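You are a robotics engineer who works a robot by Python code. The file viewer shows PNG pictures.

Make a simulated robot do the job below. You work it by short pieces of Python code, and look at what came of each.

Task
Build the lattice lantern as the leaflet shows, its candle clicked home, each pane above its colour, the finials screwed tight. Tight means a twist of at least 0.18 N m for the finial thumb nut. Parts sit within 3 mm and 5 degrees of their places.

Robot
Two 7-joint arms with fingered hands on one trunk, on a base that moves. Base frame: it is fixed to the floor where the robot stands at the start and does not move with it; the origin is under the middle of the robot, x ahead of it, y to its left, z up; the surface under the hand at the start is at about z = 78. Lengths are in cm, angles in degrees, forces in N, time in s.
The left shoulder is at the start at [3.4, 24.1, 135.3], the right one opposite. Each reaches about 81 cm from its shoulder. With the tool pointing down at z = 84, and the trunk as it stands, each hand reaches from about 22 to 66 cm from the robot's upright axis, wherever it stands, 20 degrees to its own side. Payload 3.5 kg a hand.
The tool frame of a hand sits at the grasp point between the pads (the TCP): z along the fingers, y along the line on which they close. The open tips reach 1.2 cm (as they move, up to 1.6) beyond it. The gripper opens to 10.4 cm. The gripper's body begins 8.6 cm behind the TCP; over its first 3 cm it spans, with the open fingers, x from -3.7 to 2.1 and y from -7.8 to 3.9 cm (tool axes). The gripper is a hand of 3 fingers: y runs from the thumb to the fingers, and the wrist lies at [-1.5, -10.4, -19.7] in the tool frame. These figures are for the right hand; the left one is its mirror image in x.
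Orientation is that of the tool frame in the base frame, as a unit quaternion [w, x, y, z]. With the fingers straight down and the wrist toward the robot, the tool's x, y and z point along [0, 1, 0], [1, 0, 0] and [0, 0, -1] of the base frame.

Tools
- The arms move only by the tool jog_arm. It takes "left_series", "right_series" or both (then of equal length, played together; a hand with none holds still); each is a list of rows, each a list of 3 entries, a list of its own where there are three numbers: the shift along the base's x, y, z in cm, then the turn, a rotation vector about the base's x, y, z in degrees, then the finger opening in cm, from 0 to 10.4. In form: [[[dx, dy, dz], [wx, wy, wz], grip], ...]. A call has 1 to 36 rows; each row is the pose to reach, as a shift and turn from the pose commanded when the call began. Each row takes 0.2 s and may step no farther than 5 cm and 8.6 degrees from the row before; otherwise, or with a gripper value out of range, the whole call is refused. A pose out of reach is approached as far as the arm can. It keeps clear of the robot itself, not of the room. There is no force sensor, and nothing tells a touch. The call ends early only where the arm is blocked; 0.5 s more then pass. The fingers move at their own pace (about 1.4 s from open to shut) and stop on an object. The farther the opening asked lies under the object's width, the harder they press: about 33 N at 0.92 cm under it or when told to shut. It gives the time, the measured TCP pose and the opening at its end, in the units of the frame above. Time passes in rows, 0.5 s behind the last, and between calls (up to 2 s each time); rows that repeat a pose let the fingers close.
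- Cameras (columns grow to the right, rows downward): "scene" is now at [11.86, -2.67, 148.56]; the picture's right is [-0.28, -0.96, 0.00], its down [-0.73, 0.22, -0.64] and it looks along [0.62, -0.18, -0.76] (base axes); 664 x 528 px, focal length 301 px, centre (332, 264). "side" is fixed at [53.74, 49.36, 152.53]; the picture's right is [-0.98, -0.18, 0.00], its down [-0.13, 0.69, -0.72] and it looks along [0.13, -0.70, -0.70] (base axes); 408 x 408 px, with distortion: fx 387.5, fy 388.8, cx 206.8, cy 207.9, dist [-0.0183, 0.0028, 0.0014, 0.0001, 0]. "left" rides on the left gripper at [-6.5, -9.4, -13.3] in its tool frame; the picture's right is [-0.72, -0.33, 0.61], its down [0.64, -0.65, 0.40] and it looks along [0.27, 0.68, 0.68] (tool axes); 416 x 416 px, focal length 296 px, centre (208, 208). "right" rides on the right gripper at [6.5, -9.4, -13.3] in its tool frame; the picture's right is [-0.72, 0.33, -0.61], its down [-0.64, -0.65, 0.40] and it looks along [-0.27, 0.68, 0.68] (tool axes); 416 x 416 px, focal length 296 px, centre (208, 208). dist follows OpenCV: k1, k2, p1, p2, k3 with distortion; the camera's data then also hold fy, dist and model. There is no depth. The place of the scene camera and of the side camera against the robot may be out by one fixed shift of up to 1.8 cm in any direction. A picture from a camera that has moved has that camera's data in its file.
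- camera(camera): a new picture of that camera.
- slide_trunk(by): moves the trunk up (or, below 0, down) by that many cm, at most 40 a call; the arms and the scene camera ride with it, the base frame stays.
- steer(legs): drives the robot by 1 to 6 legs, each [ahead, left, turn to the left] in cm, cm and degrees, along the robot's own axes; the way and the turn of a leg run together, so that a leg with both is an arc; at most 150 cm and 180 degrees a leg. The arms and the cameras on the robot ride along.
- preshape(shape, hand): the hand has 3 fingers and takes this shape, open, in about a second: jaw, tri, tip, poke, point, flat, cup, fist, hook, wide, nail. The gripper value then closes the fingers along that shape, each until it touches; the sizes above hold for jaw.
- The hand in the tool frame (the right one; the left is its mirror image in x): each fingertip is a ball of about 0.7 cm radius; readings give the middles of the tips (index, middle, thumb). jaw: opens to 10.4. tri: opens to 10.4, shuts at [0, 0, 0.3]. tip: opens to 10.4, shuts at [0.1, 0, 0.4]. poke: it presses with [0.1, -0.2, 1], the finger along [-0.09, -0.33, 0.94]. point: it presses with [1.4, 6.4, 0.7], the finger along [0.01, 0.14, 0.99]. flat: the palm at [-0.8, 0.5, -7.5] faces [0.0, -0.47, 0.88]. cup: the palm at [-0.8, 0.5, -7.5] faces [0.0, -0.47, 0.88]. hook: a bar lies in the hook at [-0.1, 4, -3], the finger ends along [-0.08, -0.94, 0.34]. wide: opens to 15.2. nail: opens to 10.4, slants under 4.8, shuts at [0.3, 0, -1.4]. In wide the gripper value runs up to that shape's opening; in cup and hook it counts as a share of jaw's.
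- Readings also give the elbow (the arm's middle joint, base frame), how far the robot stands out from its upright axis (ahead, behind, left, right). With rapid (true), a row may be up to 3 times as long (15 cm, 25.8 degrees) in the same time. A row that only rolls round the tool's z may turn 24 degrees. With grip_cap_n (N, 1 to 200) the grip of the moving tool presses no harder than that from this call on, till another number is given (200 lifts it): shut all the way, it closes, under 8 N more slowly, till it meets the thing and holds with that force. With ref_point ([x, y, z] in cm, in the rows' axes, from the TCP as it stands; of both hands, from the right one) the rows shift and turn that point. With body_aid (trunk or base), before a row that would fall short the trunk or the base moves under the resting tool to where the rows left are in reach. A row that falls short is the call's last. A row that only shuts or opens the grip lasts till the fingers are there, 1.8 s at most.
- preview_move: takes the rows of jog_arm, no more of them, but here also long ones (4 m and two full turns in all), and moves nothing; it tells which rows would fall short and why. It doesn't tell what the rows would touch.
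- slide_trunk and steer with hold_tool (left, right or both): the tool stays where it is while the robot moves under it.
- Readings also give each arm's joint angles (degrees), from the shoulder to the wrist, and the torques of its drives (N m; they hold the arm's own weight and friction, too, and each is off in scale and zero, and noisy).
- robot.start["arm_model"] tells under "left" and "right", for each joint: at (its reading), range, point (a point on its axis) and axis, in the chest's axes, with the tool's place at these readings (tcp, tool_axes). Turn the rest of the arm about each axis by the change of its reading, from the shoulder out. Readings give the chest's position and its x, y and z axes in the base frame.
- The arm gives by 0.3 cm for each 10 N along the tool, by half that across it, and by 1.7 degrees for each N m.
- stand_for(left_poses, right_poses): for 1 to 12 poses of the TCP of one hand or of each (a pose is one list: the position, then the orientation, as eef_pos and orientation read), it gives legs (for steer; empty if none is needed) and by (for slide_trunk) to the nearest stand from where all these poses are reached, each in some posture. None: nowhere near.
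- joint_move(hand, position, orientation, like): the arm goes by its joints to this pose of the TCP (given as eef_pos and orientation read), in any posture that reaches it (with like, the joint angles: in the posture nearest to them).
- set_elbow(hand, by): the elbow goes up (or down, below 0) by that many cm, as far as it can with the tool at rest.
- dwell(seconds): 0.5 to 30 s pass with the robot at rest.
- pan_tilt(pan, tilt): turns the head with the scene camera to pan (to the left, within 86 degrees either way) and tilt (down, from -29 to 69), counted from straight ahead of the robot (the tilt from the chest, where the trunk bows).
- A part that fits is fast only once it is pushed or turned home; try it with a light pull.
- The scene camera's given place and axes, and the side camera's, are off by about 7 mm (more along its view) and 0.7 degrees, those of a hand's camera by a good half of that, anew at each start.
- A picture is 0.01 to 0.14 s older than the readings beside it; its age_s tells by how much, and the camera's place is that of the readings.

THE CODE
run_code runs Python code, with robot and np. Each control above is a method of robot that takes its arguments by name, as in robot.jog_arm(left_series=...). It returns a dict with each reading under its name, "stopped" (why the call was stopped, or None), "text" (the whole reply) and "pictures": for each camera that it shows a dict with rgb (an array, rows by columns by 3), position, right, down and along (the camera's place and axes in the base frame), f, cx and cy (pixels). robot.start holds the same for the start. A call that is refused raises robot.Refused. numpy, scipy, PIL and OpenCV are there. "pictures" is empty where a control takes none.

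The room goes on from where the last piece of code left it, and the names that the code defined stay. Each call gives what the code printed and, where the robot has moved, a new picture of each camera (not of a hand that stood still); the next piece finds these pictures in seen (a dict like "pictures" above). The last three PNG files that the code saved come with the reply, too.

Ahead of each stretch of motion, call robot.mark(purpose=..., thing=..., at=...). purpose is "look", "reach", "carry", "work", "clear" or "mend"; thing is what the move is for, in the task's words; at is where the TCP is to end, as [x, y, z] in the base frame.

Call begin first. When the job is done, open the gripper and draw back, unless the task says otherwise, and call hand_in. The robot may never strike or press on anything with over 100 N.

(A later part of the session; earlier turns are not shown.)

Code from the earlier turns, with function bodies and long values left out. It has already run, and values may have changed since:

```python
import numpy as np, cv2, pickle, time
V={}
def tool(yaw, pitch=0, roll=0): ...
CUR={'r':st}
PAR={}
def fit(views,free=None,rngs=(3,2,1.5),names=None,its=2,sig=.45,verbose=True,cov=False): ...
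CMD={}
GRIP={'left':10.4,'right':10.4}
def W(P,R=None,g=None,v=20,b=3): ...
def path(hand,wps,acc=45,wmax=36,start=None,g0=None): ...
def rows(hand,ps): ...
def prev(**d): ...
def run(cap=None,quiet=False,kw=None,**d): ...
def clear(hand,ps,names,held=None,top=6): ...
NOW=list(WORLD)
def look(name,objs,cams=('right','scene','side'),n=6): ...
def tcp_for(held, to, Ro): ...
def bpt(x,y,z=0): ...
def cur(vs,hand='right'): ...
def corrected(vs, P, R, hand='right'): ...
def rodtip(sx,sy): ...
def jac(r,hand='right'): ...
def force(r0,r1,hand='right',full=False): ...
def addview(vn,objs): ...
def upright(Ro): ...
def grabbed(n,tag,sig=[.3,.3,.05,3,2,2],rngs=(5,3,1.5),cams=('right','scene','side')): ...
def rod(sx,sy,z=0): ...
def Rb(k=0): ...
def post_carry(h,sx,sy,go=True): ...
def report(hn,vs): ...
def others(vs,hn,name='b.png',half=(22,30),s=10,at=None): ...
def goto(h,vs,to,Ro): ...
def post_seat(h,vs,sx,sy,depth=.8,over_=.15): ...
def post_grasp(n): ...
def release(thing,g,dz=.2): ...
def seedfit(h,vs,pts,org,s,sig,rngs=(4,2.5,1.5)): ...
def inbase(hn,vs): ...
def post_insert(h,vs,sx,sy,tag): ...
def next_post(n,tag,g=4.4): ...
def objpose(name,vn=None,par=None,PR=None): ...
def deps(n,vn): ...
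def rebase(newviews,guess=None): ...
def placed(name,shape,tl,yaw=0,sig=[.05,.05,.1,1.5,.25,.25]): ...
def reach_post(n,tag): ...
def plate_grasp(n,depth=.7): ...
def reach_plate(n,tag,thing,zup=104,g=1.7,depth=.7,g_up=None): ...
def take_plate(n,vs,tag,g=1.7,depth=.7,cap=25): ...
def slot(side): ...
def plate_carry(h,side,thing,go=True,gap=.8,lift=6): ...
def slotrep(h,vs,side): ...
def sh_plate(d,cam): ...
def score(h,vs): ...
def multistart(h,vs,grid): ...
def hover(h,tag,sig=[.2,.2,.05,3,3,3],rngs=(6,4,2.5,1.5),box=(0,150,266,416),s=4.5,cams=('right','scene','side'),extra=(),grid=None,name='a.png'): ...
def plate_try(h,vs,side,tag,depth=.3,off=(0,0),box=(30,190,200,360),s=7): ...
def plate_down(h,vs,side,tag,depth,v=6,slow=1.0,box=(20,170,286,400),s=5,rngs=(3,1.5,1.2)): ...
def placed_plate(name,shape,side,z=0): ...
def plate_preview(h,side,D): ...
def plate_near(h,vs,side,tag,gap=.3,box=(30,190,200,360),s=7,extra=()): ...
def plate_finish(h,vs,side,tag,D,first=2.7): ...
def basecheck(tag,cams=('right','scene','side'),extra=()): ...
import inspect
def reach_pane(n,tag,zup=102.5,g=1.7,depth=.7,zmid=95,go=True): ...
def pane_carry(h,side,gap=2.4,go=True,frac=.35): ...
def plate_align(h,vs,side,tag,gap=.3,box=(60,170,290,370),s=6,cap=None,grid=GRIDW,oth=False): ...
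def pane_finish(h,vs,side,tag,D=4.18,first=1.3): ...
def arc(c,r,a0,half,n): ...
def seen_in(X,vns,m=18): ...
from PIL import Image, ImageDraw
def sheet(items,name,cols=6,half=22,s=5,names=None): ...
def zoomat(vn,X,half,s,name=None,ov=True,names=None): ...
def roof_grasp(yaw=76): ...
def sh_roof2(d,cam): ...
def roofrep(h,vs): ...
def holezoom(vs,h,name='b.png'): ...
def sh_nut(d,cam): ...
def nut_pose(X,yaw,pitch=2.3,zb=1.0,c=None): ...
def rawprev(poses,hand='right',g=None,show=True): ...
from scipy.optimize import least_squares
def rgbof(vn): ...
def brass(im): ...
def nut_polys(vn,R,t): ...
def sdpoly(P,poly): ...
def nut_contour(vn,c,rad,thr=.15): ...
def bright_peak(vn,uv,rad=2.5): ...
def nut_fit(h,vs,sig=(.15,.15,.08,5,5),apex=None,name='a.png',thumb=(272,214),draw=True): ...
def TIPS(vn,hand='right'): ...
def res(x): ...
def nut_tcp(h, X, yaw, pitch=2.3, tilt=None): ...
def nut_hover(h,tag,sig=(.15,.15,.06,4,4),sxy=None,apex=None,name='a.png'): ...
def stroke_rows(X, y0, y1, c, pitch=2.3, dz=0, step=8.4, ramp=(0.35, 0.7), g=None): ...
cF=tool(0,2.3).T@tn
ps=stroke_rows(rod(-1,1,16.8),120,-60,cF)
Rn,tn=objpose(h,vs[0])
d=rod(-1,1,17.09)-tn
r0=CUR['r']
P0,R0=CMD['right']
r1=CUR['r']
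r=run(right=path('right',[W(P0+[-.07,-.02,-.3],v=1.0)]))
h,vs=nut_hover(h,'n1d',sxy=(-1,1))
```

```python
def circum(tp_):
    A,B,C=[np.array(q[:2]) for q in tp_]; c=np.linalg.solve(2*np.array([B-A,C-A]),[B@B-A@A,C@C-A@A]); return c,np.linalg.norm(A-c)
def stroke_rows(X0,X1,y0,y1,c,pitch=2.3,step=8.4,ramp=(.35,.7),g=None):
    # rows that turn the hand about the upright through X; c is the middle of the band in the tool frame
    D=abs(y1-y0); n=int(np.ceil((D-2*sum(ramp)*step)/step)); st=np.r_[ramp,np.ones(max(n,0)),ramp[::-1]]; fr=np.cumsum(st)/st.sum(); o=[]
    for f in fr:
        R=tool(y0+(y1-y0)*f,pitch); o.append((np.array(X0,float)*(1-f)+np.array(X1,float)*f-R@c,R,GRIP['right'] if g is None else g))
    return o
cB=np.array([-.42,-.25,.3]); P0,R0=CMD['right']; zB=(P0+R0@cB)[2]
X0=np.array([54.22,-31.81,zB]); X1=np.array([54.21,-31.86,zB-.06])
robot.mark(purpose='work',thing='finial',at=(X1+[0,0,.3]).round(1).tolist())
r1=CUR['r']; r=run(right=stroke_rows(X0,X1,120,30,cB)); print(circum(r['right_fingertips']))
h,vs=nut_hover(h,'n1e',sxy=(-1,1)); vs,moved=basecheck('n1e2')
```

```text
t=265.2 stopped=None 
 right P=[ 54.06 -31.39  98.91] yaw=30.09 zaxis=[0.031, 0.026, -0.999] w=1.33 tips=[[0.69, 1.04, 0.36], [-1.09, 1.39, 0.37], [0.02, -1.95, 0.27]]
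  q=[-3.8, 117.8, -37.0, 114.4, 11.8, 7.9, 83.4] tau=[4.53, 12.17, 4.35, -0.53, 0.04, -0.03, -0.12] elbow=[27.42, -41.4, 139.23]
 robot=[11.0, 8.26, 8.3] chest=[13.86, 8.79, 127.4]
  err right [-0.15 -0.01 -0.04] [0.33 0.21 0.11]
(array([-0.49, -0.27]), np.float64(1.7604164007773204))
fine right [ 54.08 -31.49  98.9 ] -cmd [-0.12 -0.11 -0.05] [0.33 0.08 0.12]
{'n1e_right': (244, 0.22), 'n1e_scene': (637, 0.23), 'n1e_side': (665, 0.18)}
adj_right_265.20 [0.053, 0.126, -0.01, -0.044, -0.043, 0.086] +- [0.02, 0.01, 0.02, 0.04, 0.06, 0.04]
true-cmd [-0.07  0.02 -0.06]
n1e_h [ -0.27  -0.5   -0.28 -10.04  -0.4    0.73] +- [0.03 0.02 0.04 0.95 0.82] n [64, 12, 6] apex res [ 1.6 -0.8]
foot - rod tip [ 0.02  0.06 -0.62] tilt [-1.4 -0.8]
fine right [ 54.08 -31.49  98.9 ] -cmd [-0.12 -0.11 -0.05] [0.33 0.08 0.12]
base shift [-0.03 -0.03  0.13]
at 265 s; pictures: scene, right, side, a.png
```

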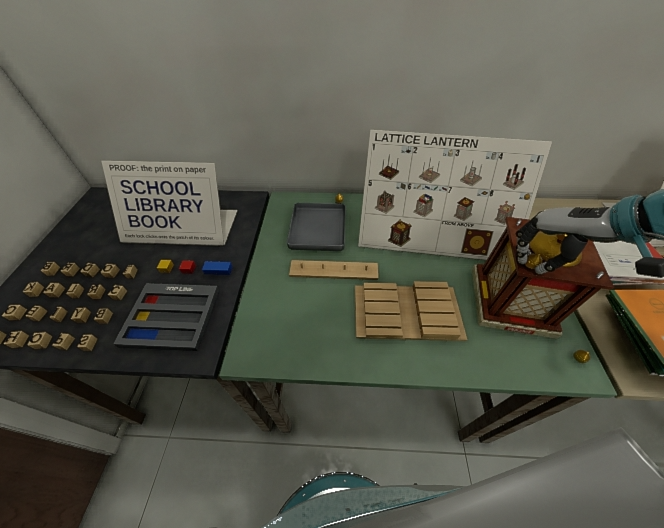

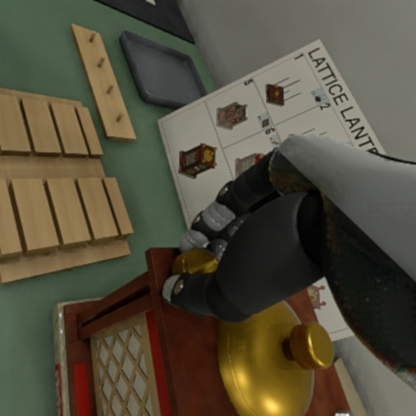

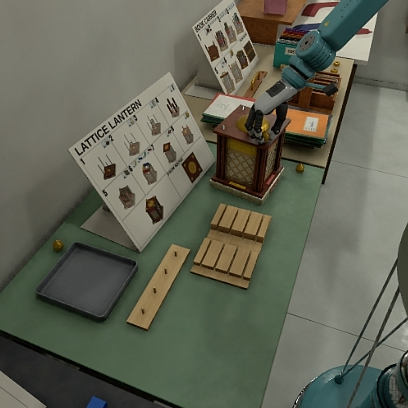

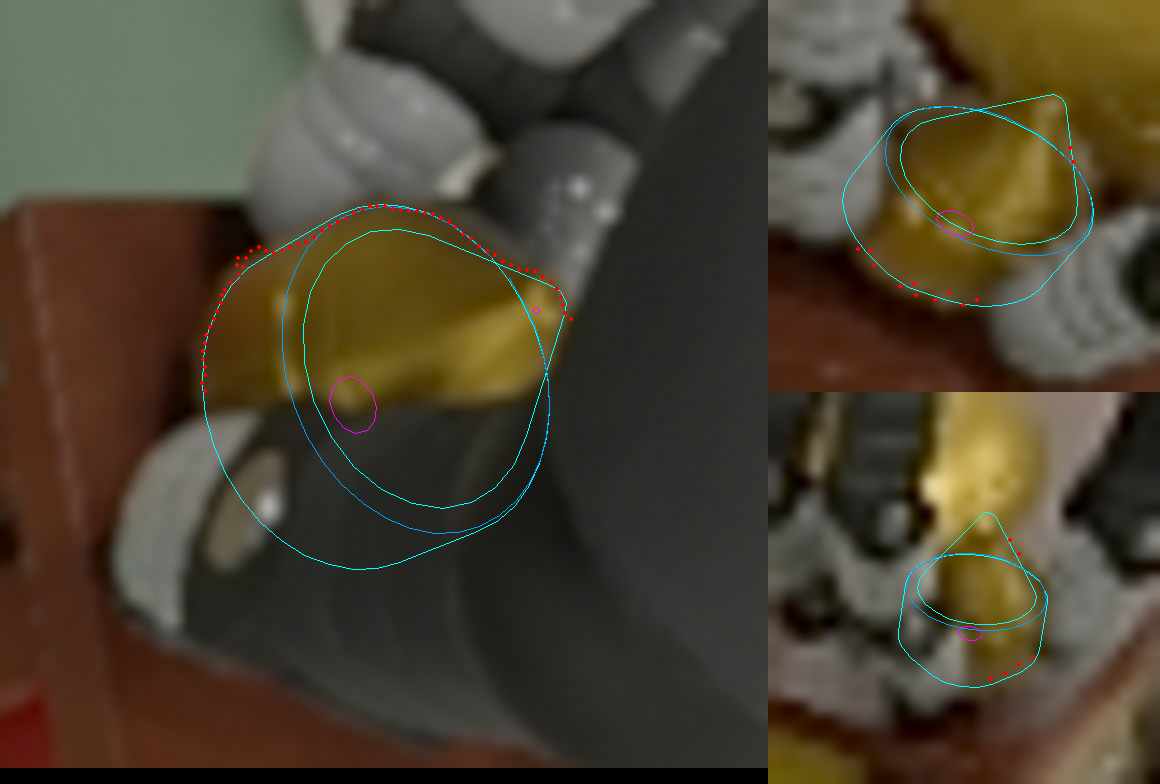

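```python
cB=np.array([-.46,-.26,.3]); P0,R0=CMD['right']; X0=P0+R0@cB; print(X0); X1=np.array([54.19,-31.97,X0[2]-.07])
ps=stroke_rows(X0,X1,30,-55,cB)
if 'every row' in prev(right=ps)['text']:
    r=run(right=ps); print(circum(r['right_fingertips']))
    h,vs=nut_hover(h,'n1f',sxy=(-1,1)); vs2,moved=basecheck('n1f2')
```

```text
[ 54.22 -31.9   98.64]
13 rows: every row is in reach
right fingertips at the last pose, as now bent (base frame): [[55.8, -32.6, 98.5], [54.6, -33.8, 98.5], [53.7, -30.4, 98.4]]
t=268.1 stopped=None 
 right P=[ 54.74 -31.9   98.84] yaw=-54.83 zaxis=[0.022, -0.031, -0.999] w=1.20 tips=[[0.59, 0.87, 0.47], [-0.93, 1.37, 0.35], [0.02, -2.03, 0.43]]
  q=[7.2, 72.2, -13.0, 128.0, 31.0, -100.4, 98.2] tau=[6.05, 10.97, 5.67, 1.47, -1.29, -0.47, -0.13] elbow=[26.57, -42.45, 117.74]
 robot=[11.0, 8.26, 8.3] chest=[13.82, 8.84, 127.54]
  err right [ 0.03  0.01 -0.04] [0.12 0.05 0.17]
(array([-0.67, -0.39]), np.float64(1.7787090459168657))
fine right [ 54.82 -31.92  98.79] -cmd [ 0.11 -0.01 -0.09] [ 0.16 -0.05  0.11]
{'n1f_right': (377, 0.31), 'n1f_scene': (622, 0.22), 'n1f_side': (681, 0.18)}
adj_right_268.10 [0.032, -0.031, 0.062, -0.165, 0.012, 0.097] +- [0.01, 0.02, 0.02, 0.06, 0.06, 0.06]
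true-cmd [ 0.14 -0.04 -0.03]
n1f_h [ -0.34  -0.59  -0.3  -10.04  -3.02   0.66] +- [0.04 0.02 0.05 0.84 0.79] n [56, 15, 12] apex res [-0.8  0. ]
foot - rod tip [-0.03 -0.09 -0.68] tilt [1.7 2.6]
fine right [ 54.82 -31.92  98.79] -cmd [ 0.11 -0.01 -0.09] [ 0.16 -0.05  0.11]
base shift [-0.03 -0.03 -0.01]
at 268 s; pictures: scene, right, side, a.png
```

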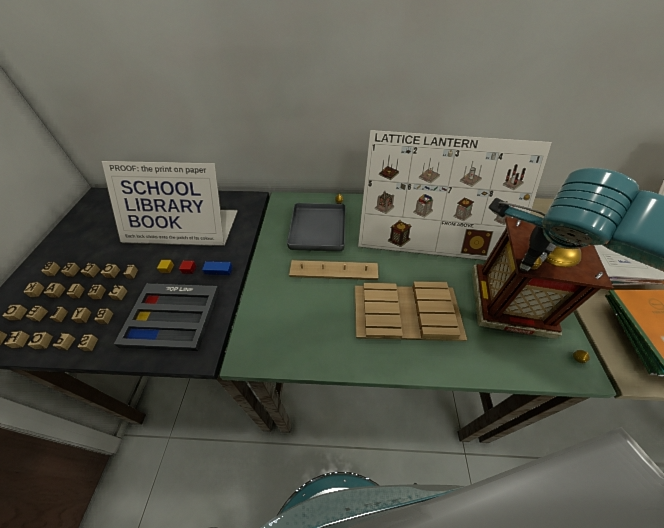

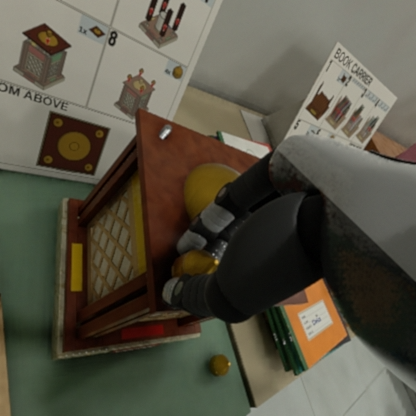

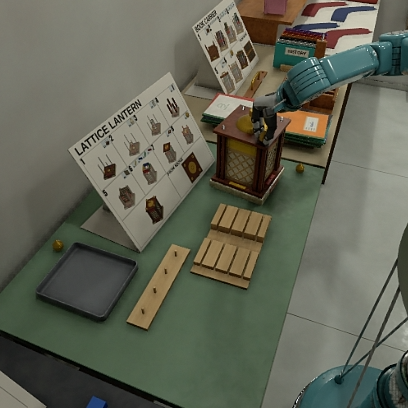

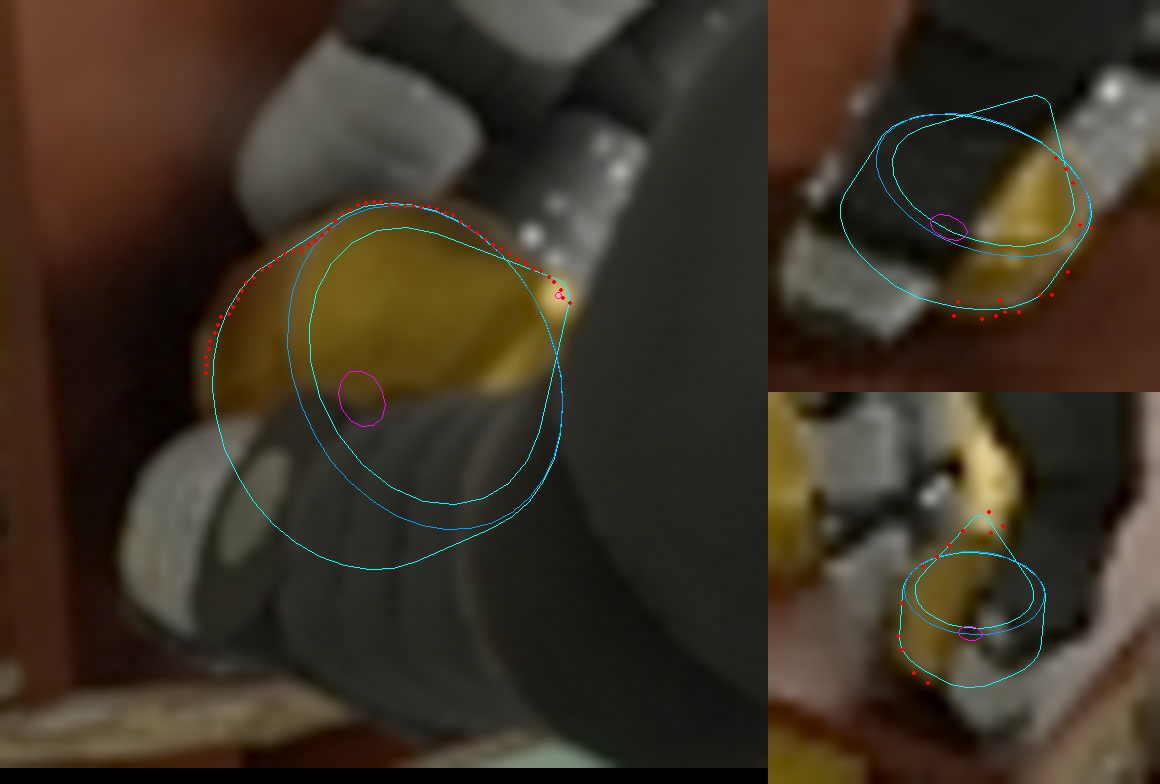

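```python
P0,R0=CMD['right']; cO=np.array([-.3,-.2,.3])
Xc=np.array([54.07,-31.95,(P0+R0@cO)[2]])
r=run(right=[(P0,R0,3.8),(Xc-R0@cO,R0,3.8)])
def nut_on_rod(vs,sxy,z0,name='a.png',draw=True):
    # height of a finial that sits on its rod, from its outline in the three pictures
    obs={}; x=np.array([0,0,z0]); X=lambda x:rod(*sxy,x[2])+[x[0],x[1],0]; I=np.eye(3); vn=vs[0]
    for it in range(3):
        for v in vs:
            pl=nut_polys(v,I,X(x)); al=np.vstack(pl); c=(al.min(0)+al.max(0))/2; rad=np.linalg.norm(al-c,axis=1).max()
            P=nut_contour(v,c,rad+2); sd=np.minimum(*[sdpoly(P,q) for q in pl]) if len(P) else np.zeros(0)
            obs[v]=P[np.abs(sd)<((4,2.5,1.5) if V[v]['cam'] in('right','left') else (1.3,.9,.6))[it]]
        res=lambda x:np.concatenate([np.minimum(*[sdpoly(obs[v],q) for q in nut_polys(v,I,X(x))])/.7 for v in vs if len(obs[v])]+[x[:2]/.03,[(x[2]-z0)/.3]])
        s=least_squares(res,x,loss='soft_l1',x_scale=.05); x=s.x
    print('foot over roof %.2f'%(x[2]-15.97),'xy',x[:2].round(2),[len(obs[v]) for v in vs])
    if draw:
        S_=Image.new('RGB',(768+392,784))
        for i,v in enumerate(vs):
            pl=nut_polys(v,I,X(x)); al=np.vstack(pl); c=(al.min(0)+al.max(0))/2; hf,sc=(48,8) if i==0 else (14,14); u0,v0=int(c[0]-hf),int(c[1]-hf)
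            im=Image.fromarray(((rgbof(v)/255)**.7*255).astype(np.uint8)).crop((u0,v0,u0+2*hf,v0+2*hf)).resize((2*hf*sc,)*2,Image.BICUBIC); dr=ImageDraw.Draw(im); f=lambda P:[tuple(q) for q in (np.atleast_2d(P)-[u0,v0])*sc]
            for q in pl: dr.line(f(np.vstack([q,q[:1]])),fill=(0,255,255))
            for q in f(obs[v]): dr.ellipse([q[0]-1.5,q[1]-1.5,q[0]+1.5,q[1]+1.5],fill=(255,0,0))
            S_.paste(im,(0,0) if i==0 else (768,392*(i-1)))
        S_.save(name)
    return x[2]
def nlook(tag,sxy,z0,draw=True):
    vs=look(tag,NOW); fit(vs,free=lambda k:k.startswith('adj'),rngs=(3,2,1.5,1.2),names=NOW,verbose=False); print('true-cmd',cur(vs)[0]-CMD['right'][0])
    return vs,nut_on_rod(vs,sxy,z0,draw=draw)
vs,zf=nlook('n1g',(-1,1),16.35)
```

```text
t=269.8 stopped=None 
 right P=[ 54.41 -31.95  98.91] yaw=-54.84 zaxis=[0.027, -0.031, -0.999] w=3.74 tips=[[0.59, 2.7, 0.43], [-1.11, 2.62, 0.47], [0.05, -2.75, 0.25]]
  q=[6.1, 73.0, -12.6, 128.7, 31.2, -100.1, 98.9] tau=[5.03, 10.52, 5.36, 2.43, -0.69, 0.05, -0.14] elbow=[26.25, -42.56, 118.13]
 robot=[11.0, 8.26, 8.3] chest=[13.81, 8.8, 127.54]
  err right [-0.01 -0.02  0.03] [ 0.08 -0.21  0.17]
fine right [ 54.44 -32.01  98.86] -cmd [ 0.02 -0.07 -0.03] [-0.01 -0.15  0.24]
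true-cmd [ 0.12 -0.03 -0.04]
foot over roof 0.43 xy [-0.  0.] [91, 12, 23]
at 270 s; pictures: scene, right, side, a.png
```

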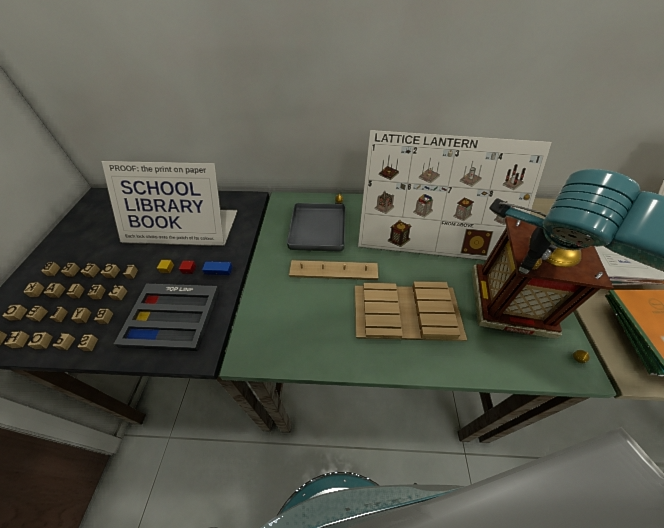

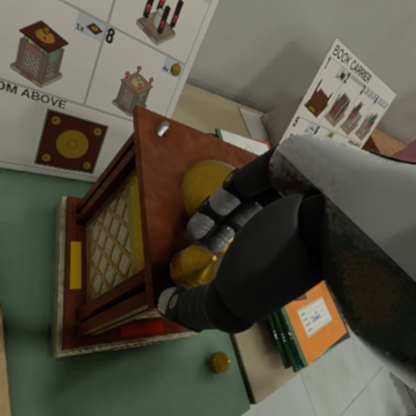

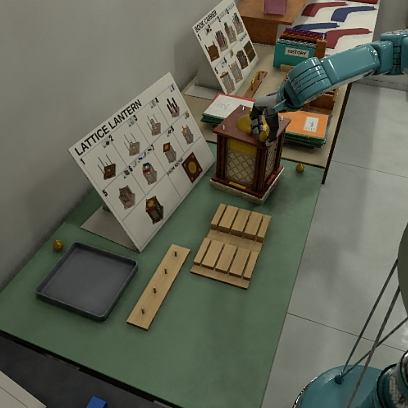

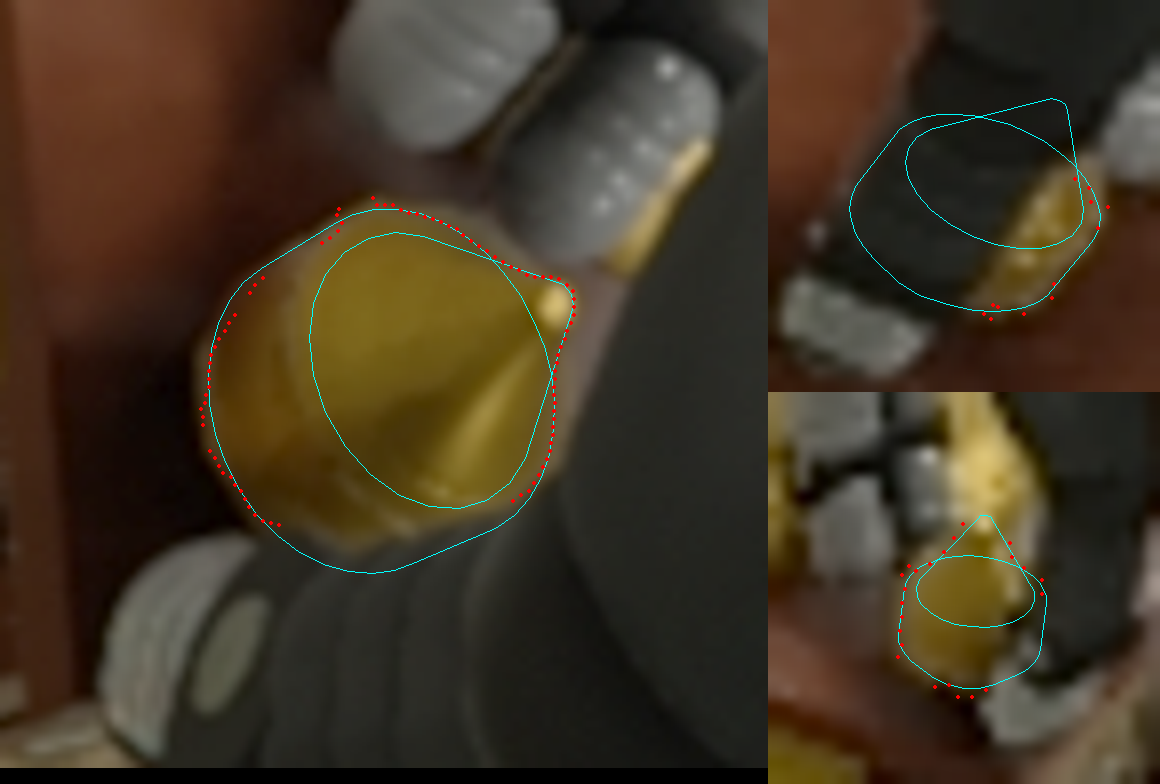

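```python
OFFT={-55:(.12,-.03,-.04),30:(-.07,.02,-.05),120:(.02,-.14,-.09)}
def offat(y):
    k=sorted(OFFT); return np.array([np.interp(y,k,[OFFT[q][i] for q in k]) for i in range(3)])
def turn_rows(sxy,y0,y1,z0,z1,c,g,pitch=2.3,step=8.4,ramp=(.35,.7),blend=3):
    # turn about the rod; z0,z1 = height of the finial's foot over the lantern's plate
    D=abs(y1-y0); n=max(int(np.ceil((D-2*sum(ramp)*step)/step)),0); st=np.r_[ramp,np.ones(n),ramp[::-1]]; fr=np.cumsum(st)/st.sum(); o=[]
    pose=lambda y,z:(rod(*sxy,z+1.0)-offat(y)-tool(y,pitch)@c,tool(y,pitch))
    e=CMD['right'][0]-pose(y0,z0)[0]
    for i,f in enumerate(fr):
        P,R=pose(y0+(y1-y0)*f,z0+(z1-z0)*f); o.append((P+e*max(0,1-(i+1)/blend),R,g))
    return o
cO=np.array([-.3,-.2,.33]); SXY=(-1,1)
ps=turn_rows(SXY,-55,145,zf,zf,cO,3.8); clear('right',ps,NOW)
if 'every row' in prev(right=ps)['text']:
    r=run(right=ps); vs,zf2=nlook('n1h',SXY,zf)
```

```text
clear: [('RF', (0.46, 'fing', 2)), ('base', (1.24, 'thumb', 22)), ('Q_FL', (1.55, 'thumb', 22)), ('PF', (1.64, 'thumb', 16)), ('PL', (1.76, 'thumb', 26)), ('LF', (5.61, 'thumb', 17))]
26 rows: right hand would fall short: row 23, 24, 25, 26 (row 23: joint 6, 7 at its end (1 is at the shoulder); short by 0.2 cm and 100.0 degrees; another posture of the arm reaches the last pose; with body_aid the robot looks for a place from which the rows are in reach)
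right fingertips at the last pose, as now bent (base frame): [[51.3, -31.0, 98.6], [52.3, -29.6, 98.6], [56.0, -33.6, 98.5]]
at 270 s; pictures: scene, side
```

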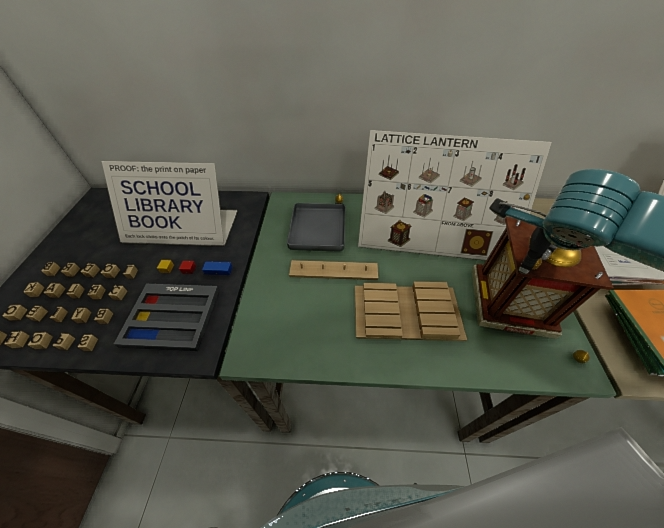

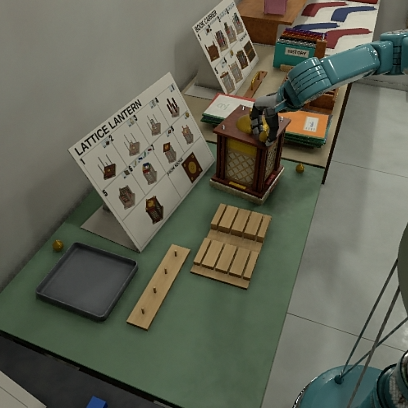

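```python
ps=turn_rows(SXY,-55,110,zf,zf,cO,3.8)
if 'every row' in prev(right=ps+turn_rows(SXY,110,120,zf,zf,cO,3.8,blend=.5))['text']:
    r=run(right=ps); vs,zf2=nlook('n1h',SXY,zf)
```

```text
26 rows: every row is in reach
right fingertips at the last pose, as now bent (base frame): [[51.9, -29.9, 98.6], [53.4, -29.1, 98.6], [55.1, -34.2, 98.5]]
t=274.5 stopped=None 
 right P=[ 53.69 -31.73  98.73] yaw=110.04 zaxis=[-0.012, 0.047, -0.999] w=3.74 tips=[[0.59, 2.7, 0.43], [-1.11, 2.62, 0.47], [0.05, -2.75, 0.25]]
  q=[-46.9, 120.0, 5.8, 77.0, -14.7, 72.5, 48.2] tau=[8.7, 8.2, 3.77, -1.37, 0.2, 0.53, -0.2] elbow=[36.55, -38.65, 134.73]
 robot=[11.0, 8.26, 8.3] chest=[13.91, 8.79, 127.37]
  err right [-0.13  0.05 -0.2 ] [ 0.51 -0.08  0.03]
fine right [ 53.86 -31.93  98.84] -cmd [ 0.04 -0.15 -0.1 ] [ 0.35 -0.07 -0.03]
true-cmd [-0.06 -0.11 -0.17]
foot over roof 0.25 xy [0.01 0.13] [89, 0, 10]
at 275 s; pictures: scene, right, side, a.png
```

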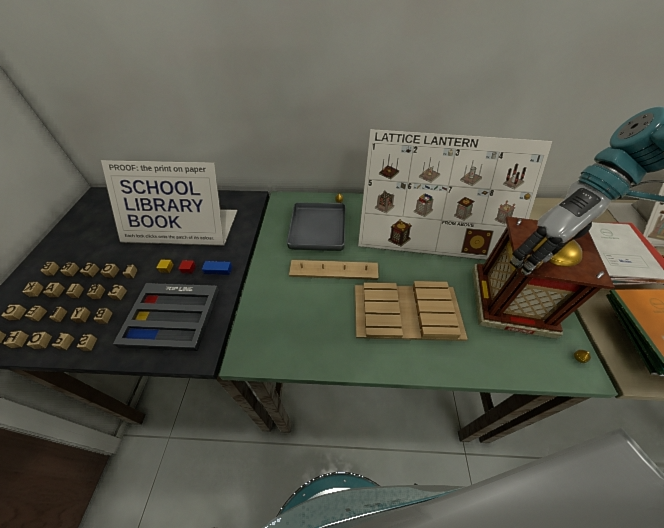

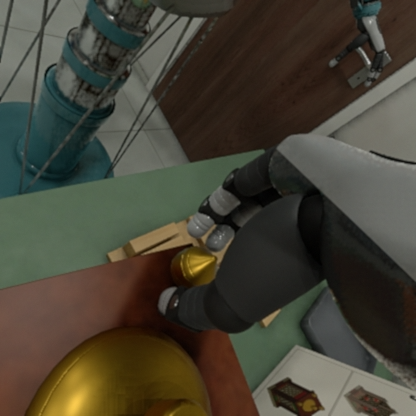

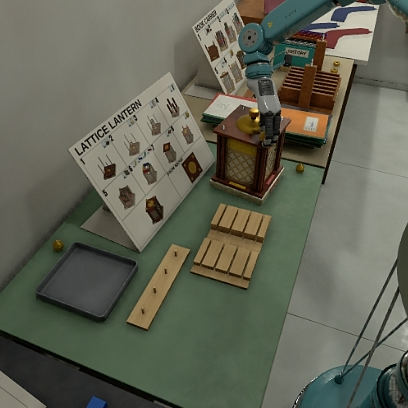

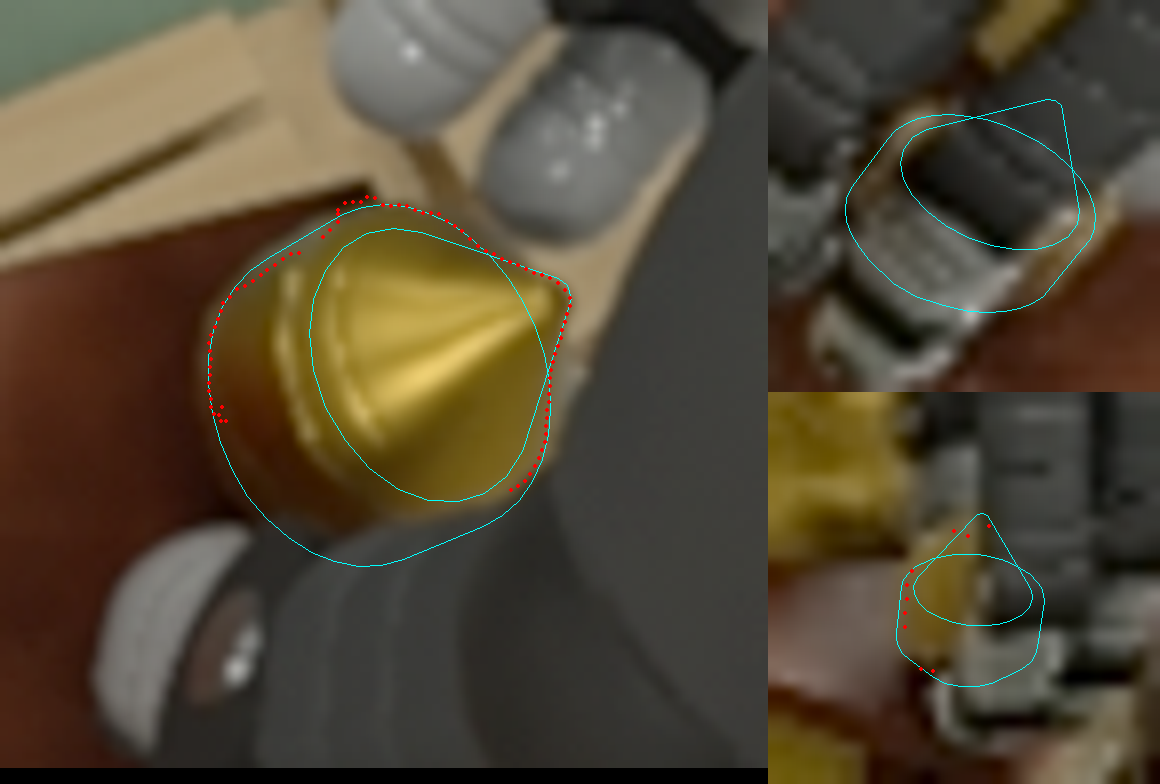

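```python
def nut_on_rod(vs,sxy,z0,name='a.png',draw=True):
    obs={}; x=np.array([z0]); X=lambda x:rod(*sxy,x[0]); I=np.eye(3); vn=vs[0]
    for it in range(3):
        for v in vs:
            pl=nut_polys(v,I,X(x)); al=np.vstack(pl); c=(al.min(0)+al.max(0))/2; rad=np.linalg.norm(al-c,axis=1).max()
            P=nut_contour(v,c,rad+2); sd=np.minimum(*[sdpoly(P,q) for q in pl]) if len(P) else np.zeros(0)
            obs[v]=P[np.abs(sd)<((4,2.5,1.8) if V[v]['cam'] in('right','left') else (1.3,.9,.6))[it]]
        res=lambda x:np.concatenate([np.minimum(*[sdpoly(obs[v],q) for q in nut_polys(v,I,X(x))])/.7 for v in vs if len(obs[v])]+[[(x[0]-z0)/.3]])
        s=least_squares(res,x,loss='soft_l1',x_scale=.05); x=s.x
    print('foot over roof %.3f'%(x[0]-15.97),[len(obs[v]) for v in vs])
    if draw:
        S_=Image.new('RGB',(768+392,784))
        for i,v in enumerate(vs):
            pl=nut_polys(v,I,X(x)); al=np.vstack(pl); c=(al.min(0)+al.max(0))/2; hf,sc=(48,8) if i==0 else (14,14); u0,v0=int(c[0]-hf),int(c[1]-hf)
            im=Image.fromarray(((rgbof(v)/255)**.7*255).astype(np.uint8)).crop((u0,v0,u0+2*hf,v0+2*hf)).resize((2*hf*sc,)*2,Image.BICUBIC); dr=ImageDraw.Draw(im); f=lambda P:[tuple(q) for q in (np.atleast_2d(P)-[u0,v0])*sc]
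            for q in pl: dr.line(f(np.vstack([q,q[:1]])),fill=(0,255,255))
            for q in f(obs[v]): dr.ellipse([q[0]-1.5,q[1]-1.5,q[0]+1.5,q[1]+1.5],fill=(255,0,0))
            S_.paste(im,(0,0) if i==0 else (768,392*(i-1)))
        S_.save(name)
    return x[0]
for tg in ('n1g','n1h'): nut_on_rod([tg+'_right',tg+'_scene',tg+'_side'],SXY,16.4,draw=False)
OFFT[110]=(-.04,-.12,-.13); OFFT.pop(120)
def screw(sxy,y0,y1,z,dz,cap=14,c=cO,pre=True):
    P0,R0=CMD['right']; Pc=rod(*sxy,z+1.0)-offat(y0)-R0@c
    if pre: run(right=[(Pc,R0,GRIP['right']),(Pc,R0,0),(Pc,R0,0)] if np.linalg.norm(Pc-P0)>.04 else [(P0,R0,0),(P0,R0,0)],cap=cap,quiet=True); print('grip',circum(CUR['r']['right_fingertips']),CUR['r']['right_joint torques'])
    r=run(right=turn_rows(sxy,y0,y1,z,z-dz,c,0),cap=cap); print('end',circum(r['right_fingertips'])); return r
r=screw(SXY,110,-55,16.39,.08)
vs,zf=nlook('n1i',SXY,16.3); vs2,moved=basecheck('n1i2')
```

```text
foot over roof 0.428 [102, 12, 22]
foot over roof 0.383 [90, 0, 13]
grip (array([-0.26, -0.27]), np.float64(1.786907650758677)) [8.61, 7.1, 3.77, -1.89, 0.29, 0.46, -0.2]
t=281.1 stopped=None 
 right P=[ 54.43 -32.    98.82] yaw=-54.95 zaxis=[0.028, -0.035, -0.999] w=1.45 tips=[[0.56, 1.18, 0.39], [-1.01, 1.18, 0.41], [0.0, -2.04, 0.25]]
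  q=[-36.8, 106.4, 13.4, 128.8, 44.2, -79.4, 125.6] tau=[4.91, 7.06, 3.56, 1.34, 0.2, -0.36, -0.24] elbow=[31.43, -41.93, 132.44]
 robot=[11.0, 8.26, 8.3] chest=[13.85, 8.75, 127.6]
  err right [ 0.02 -0.08  0.02] [-0.14 -0.28  0.06]
end (array([-0.22, -0.34]), np.float64(1.7126699686600726))
fine right [ 54.35 -31.96  98.75] -cmd [-0.05 -0.03 -0.04] [-0.09 -0.23  0.02]
true-cmd [ 0.12 -0.08 -0.02]
foot over roof 0.380 [82, 1, 18]
fine right [ 54.35 -31.96  98.75] -cmd [-0.05 -0.03 -0.04] [-0.09 -0.23  0.02]
base shift [-0.04 -0.02  0.  ]
at 281 s; pictures: scene, right, side, a.png
```

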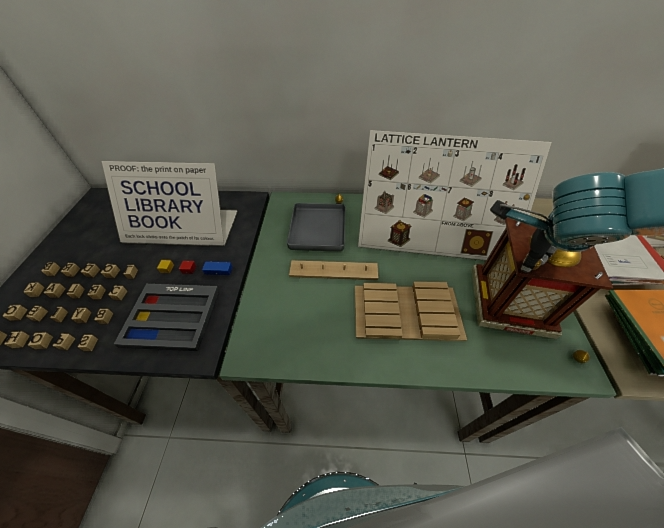

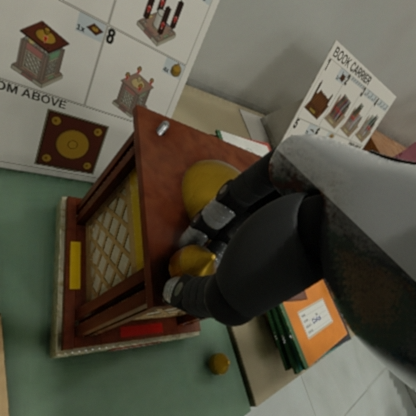

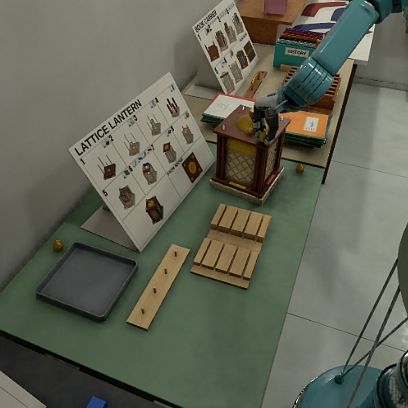

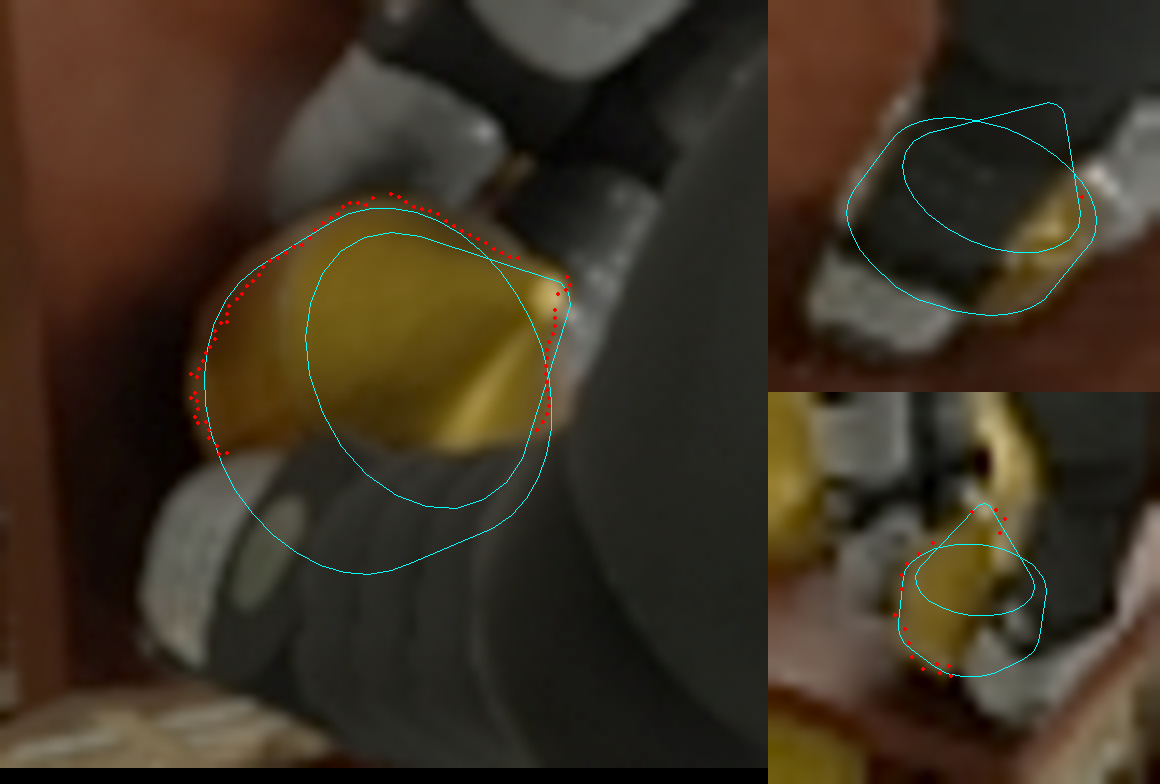

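```python
def wrench(r_free,r_load,hand='right'):
    # force and twist about the upright that the hand puts on the finial, from the change in the drives' torques
    J=jac(r_load,hand); d=np.array(r_load[hand+'_joint torques'])-np.array(r_free[hand+'_joint torques']); w=1/np.array([.6,.6,.45,.4,.1,.1,.04])
    A=np.vstack([J*w[:,None],np.array([[0,0,0,1,0,0],[0,0,0,0,1,0]])/.1]); y=np.r_[d*w,0,0]
    x=np.linalg.lstsq(A,y,rcond=None)[0]; return x,np.sqrt(np.linalg.inv(A.T@A)[5,5])
LOG=[]
def back(sxy,y0,y1,z,c=cO):
    P0,R0=CMD['right']; rl=CUR['r']
    ro=run(right=[(P0,R0,3.8)],quiet=True); x,s=wrench(ro,rl); print('  wrench before opening',x.round(2),'+-%.2f'%s)
    ps=turn_rows(sxy,y0,y1,z,z,c,3.8); ps[-1]=(ps[-1][0],ps[-1][1],3.3)
    t=prev(right=ps)['text'] if False else robot.preview_move(right_series=rows('right',ps))['text']
    assert 'every row' in t, t
    return run(right=ps,quiet=True)
def cycle(tag,sxy,z,dz=.05,yh=110,yl=-55,cap=14,y_now=None,draw=False):
    back(sxy,yl if y_now is None else y_now,yh,z)
    P0,R0=CMD['right']; r=run(right=[(P0,R0,0),(P0,R0,0)],cap=cap,quiet=True); print('  grip',circum(r['right_fingertips'])[0],r['right_joint angles'])
    r=run(right=turn_rows(sxy,yh,yl,z,z-dz,cO,0),cap=cap,quiet=True); print('  t',r['time'],'end',circum(r['right_fingertips'])[0],r['right_fingertips'],r['right_joint angles'],r['right_joint torques'],r['stopped'])
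    vs,zf=nlook(tag,sxy,z-dz,draw=draw); b0=PAR['base'].copy(); vs2,moved=basecheck(tag+'2'); LOG.append((tag,zf)); return zf,moved
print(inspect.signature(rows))
z=16.35
for i in range(2):
    zf,moved=cycle('n1j%d'%i,SXY,z,draw=i==1); z=(z-.05+zf)/2
    if moved: break
```

```text
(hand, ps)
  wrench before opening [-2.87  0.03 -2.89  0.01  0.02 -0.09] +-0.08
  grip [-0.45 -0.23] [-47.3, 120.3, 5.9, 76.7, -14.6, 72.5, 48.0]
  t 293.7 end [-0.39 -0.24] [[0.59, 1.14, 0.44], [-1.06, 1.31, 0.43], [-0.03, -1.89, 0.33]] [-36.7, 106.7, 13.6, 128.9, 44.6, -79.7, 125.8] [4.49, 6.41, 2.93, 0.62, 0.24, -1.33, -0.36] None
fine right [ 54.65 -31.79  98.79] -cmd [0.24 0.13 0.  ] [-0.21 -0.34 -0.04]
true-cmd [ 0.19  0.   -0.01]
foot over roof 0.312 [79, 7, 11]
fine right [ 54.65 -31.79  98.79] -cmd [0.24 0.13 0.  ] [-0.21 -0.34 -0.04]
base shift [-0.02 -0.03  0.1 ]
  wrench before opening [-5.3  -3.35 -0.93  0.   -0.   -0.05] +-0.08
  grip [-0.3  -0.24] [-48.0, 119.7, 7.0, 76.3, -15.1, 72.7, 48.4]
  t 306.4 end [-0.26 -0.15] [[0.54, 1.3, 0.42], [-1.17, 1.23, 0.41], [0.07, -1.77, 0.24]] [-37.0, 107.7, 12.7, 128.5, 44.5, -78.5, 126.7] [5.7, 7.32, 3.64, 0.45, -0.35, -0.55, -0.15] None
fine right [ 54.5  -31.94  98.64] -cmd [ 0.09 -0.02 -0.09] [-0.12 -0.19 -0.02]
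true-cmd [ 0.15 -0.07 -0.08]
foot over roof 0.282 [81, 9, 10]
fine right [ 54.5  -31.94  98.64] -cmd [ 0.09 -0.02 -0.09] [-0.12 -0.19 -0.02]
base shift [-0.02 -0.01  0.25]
at 306 s; pictures: scene, side, a.png
```

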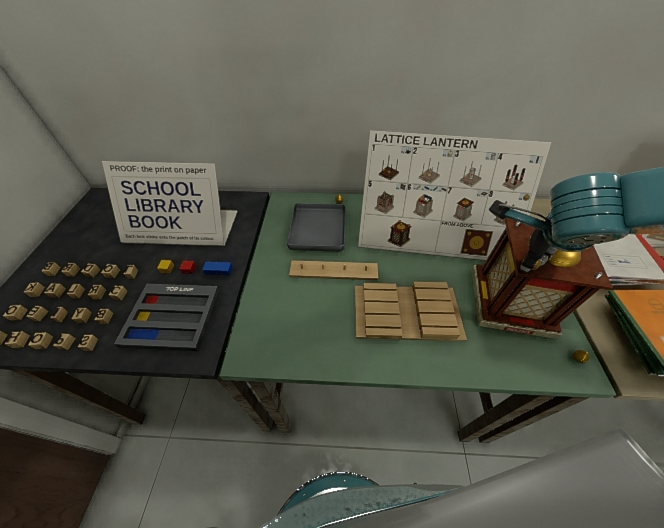

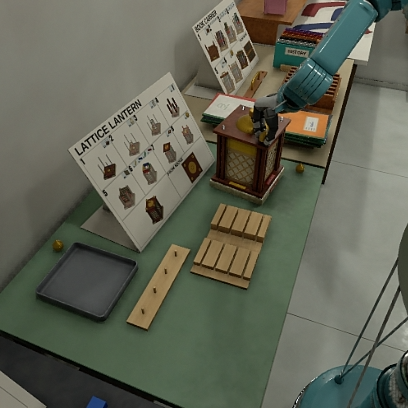

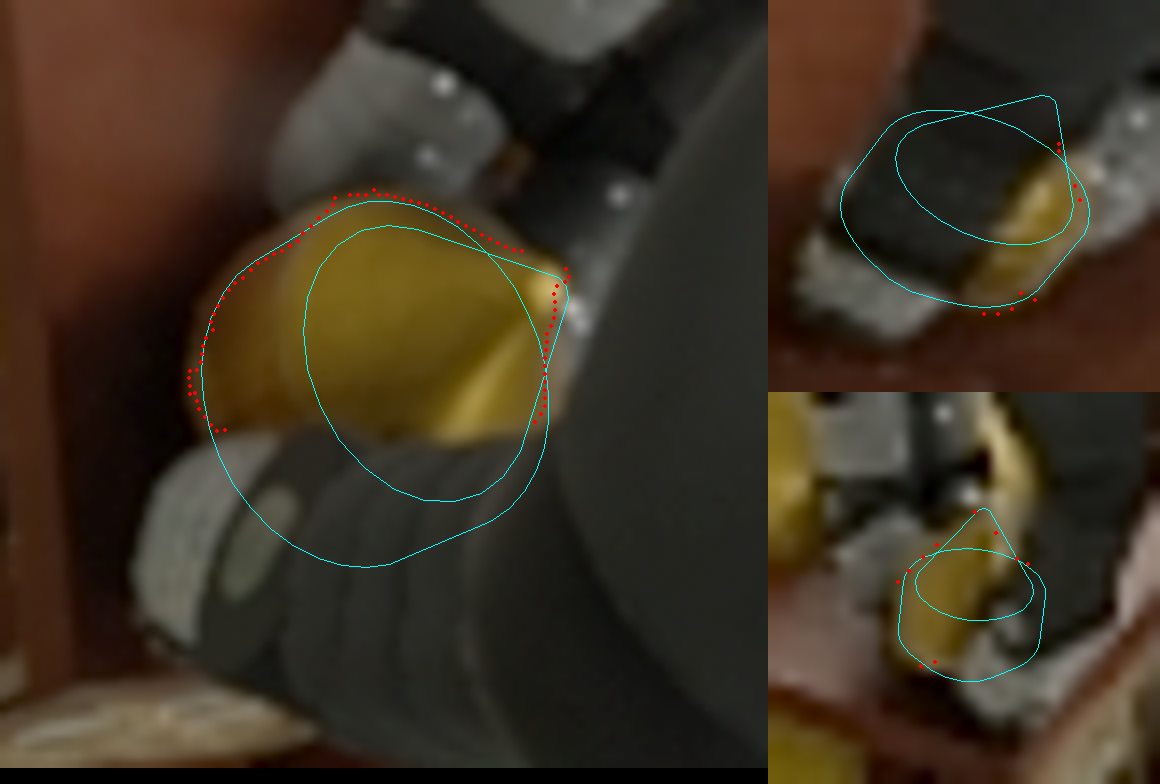

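```python
def cycle(tag,sxy,z,dz=.046,yh=110,yl=-55,cap=14,y_now=None,draw=False):
    back(sxy,yl if y_now is None else y_now,yh,z)
    P0,R0=CMD['right']; r=run(right=[(P0,R0,0),(P0,R0,0)],cap=cap,quiet=True); cg=circum(r['right_fingertips'])[0]; c=np.r_[(cg+cO[:2])/2,cO[2]]; print('  grip',cg,r['right_fingertips'])
    r=run(right=turn_rows(sxy,yh,yl,z,z-dz,c,0,blend=8),cap=cap,quiet=True); print('  t',r['time'],'end',circum(r['right_fingertips'])[0],r['right_fingertips'],r['right_joint angles'],r['right_joint torques'],r['stopped'])
    vs,zf=nlook(tag,sxy,z-dz,draw=draw); vs2,moved=basecheck(tag+'2'); LOG.append((tag,zf)); return zf,moved
print(z-15.97)
for i in range(2,6):
    zf,moved=cycle('n1j%d'%i,SXY,z,draw=True); z=(z-.046)*.6+zf*.4
    if moved or z-15.97<.1 or CUR['r']['right_joint torques'][6]>.0: break
print(z-15.97)
```

```text
0.2766335011951977
  wrench before opening [-0.43 -1.53 -2.45  0.    0.01 -0.07] +-0.08
  grip [-0.31 -0.22] [[0.59, 1.29, 0.39], [-1.1, 1.35, 0.29], [0.01, -1.95, 0.2]]
  t 318.9 end [-0.25 -0.23] [[0.72, 1.14, 0.39], [-1.08, 1.23, 0.4], [0.06, -1.88, 0.3]] [-35.6, 106.5, 12.6, 129.1, 44.4, -79.4, 125.7] [4.89, 7.88, 3.26, 0.22, 0.09, -1.49, -0.29] None
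fine right [ 54.51 -31.92  98.8 ] -cmd [0.09 0.01 0.11] [-0.01 -0.46 -0.07]
true-cmd [ 0.15  0.03 -0.01]
foot over roof 0.228 [81, 8, 14]
fine right [ 54.51 -31.92  98.8 ] -cmd [0.09 0.01 0.11] [-0.01 -0.46 -0.07]
base shift [-0.02 -0.03  0.1 ]
  wrench before opening [-4.88 -3.6   0.96  0.01  0.04 -0.1 ] +-0.08
  grip [-0.22 -0.22] [[0.62, 1.27, 0.36], [-1.05, 1.28, 0.47], [-0.03, -1.93, 0.14]]
  t 331.7 end [-0.31 -0.28] [[0.59, 1.19, 0.41], [-1.05, 1.28, 0.47], [-0.03, -1.99, 0.22]] [-36.7, 107.5, 12.6, 128.5, 44.5, -78.4, 126.4] [4.32, 7.08, 2.96, 0.71, 0.35, -1.27, -0.34] None
fine right [ 54.62 -31.92  98.68] -cmd [0.23 0.04 0.03] [-0.   -0.25  0.19]
true-cmd [ 0.27 -0.01 -0.01]
foot over roof 0.179 [82, 8, 16]
fine right [ 54.62 -31.92  98.68] -cmd [0.23 0.04 0.03] [-0.   -0.25  0.19]
base shift [-0.02 -0.02  0.14]
  wrench before opening [-5.86 -2.69  0.18 -0.01  0.01 -0.08] +-0.08
  grip [-0.3  -0.26] [[0.59, 1.28, 0.28], [-1.11, 1.32, 0.36], [0.0, -2.02, 0.19]]
  t 344.3 end [-0.2  -0.28] [[0.59, 1.28, 0.28], [-1.16, 1.18, 0.39], [0.02, -2.01, 0.25]] [-36.2, 107.2, 12.4, 128.5, 44.8, -78.6, 125.9] [5.95, 7.67, 4.49, -0.01, -0.62, -1.16, -0.16] None
fine right [ 54.39 -31.97  98.59] -cmd [-0.04 -0.02 -0.  ] [ 0.14  0.09 -0.05]
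true-cmd [ 0.14 -0.08 -0.09]
foot over roof 0.187 [83, 5, 15]
fine right [ 54.39 -31.97  98.59] -cmd [-0.04 -0.02 -0.  ] [ 0.14  0.09 -0.05]
base shift [-0.03 -0.    0.17]
  wrench before opening [-1.89 -2.87  1.91 -0.01 -0.01 -0.07] +-0.08
  grip [-0.29 -0.24] [[0.6, 1.29, 0.38], [-1.19, 1.29, 0.45], [-0.03, -1.99, 0.32]]
  t 356.7 end [-0.43 -0.28] [[0.51, 1.2, 0.33], [-1.07, 1.35, 0.45], [0.14, -1.94, 0.25]] [-36.7, 107.0, 12.8, 128.8, 44.3, -78.9, 126.5] [4.45, 7.14, 2.76, 0.86, 0.26, -1.44, -0.31] None
fine right [ 54.47 -31.89  98.59] -cmd [0.06 0.05 0.02] [ 0.03 -0.39 -0.06]
true-cmd [0.17 0.06 0.  ]
foot over roof 0.118 [75, 14, 18]
fine right [ 54.47 -31.89  98.59] -cmd [0.06 0.05 0.02] [ 0.03 -0.39 -0.06]
base shift [-0.04 -0.03  0.03]
0.11337562731607953
at 357 s; pictures: scene, side, a.png
```

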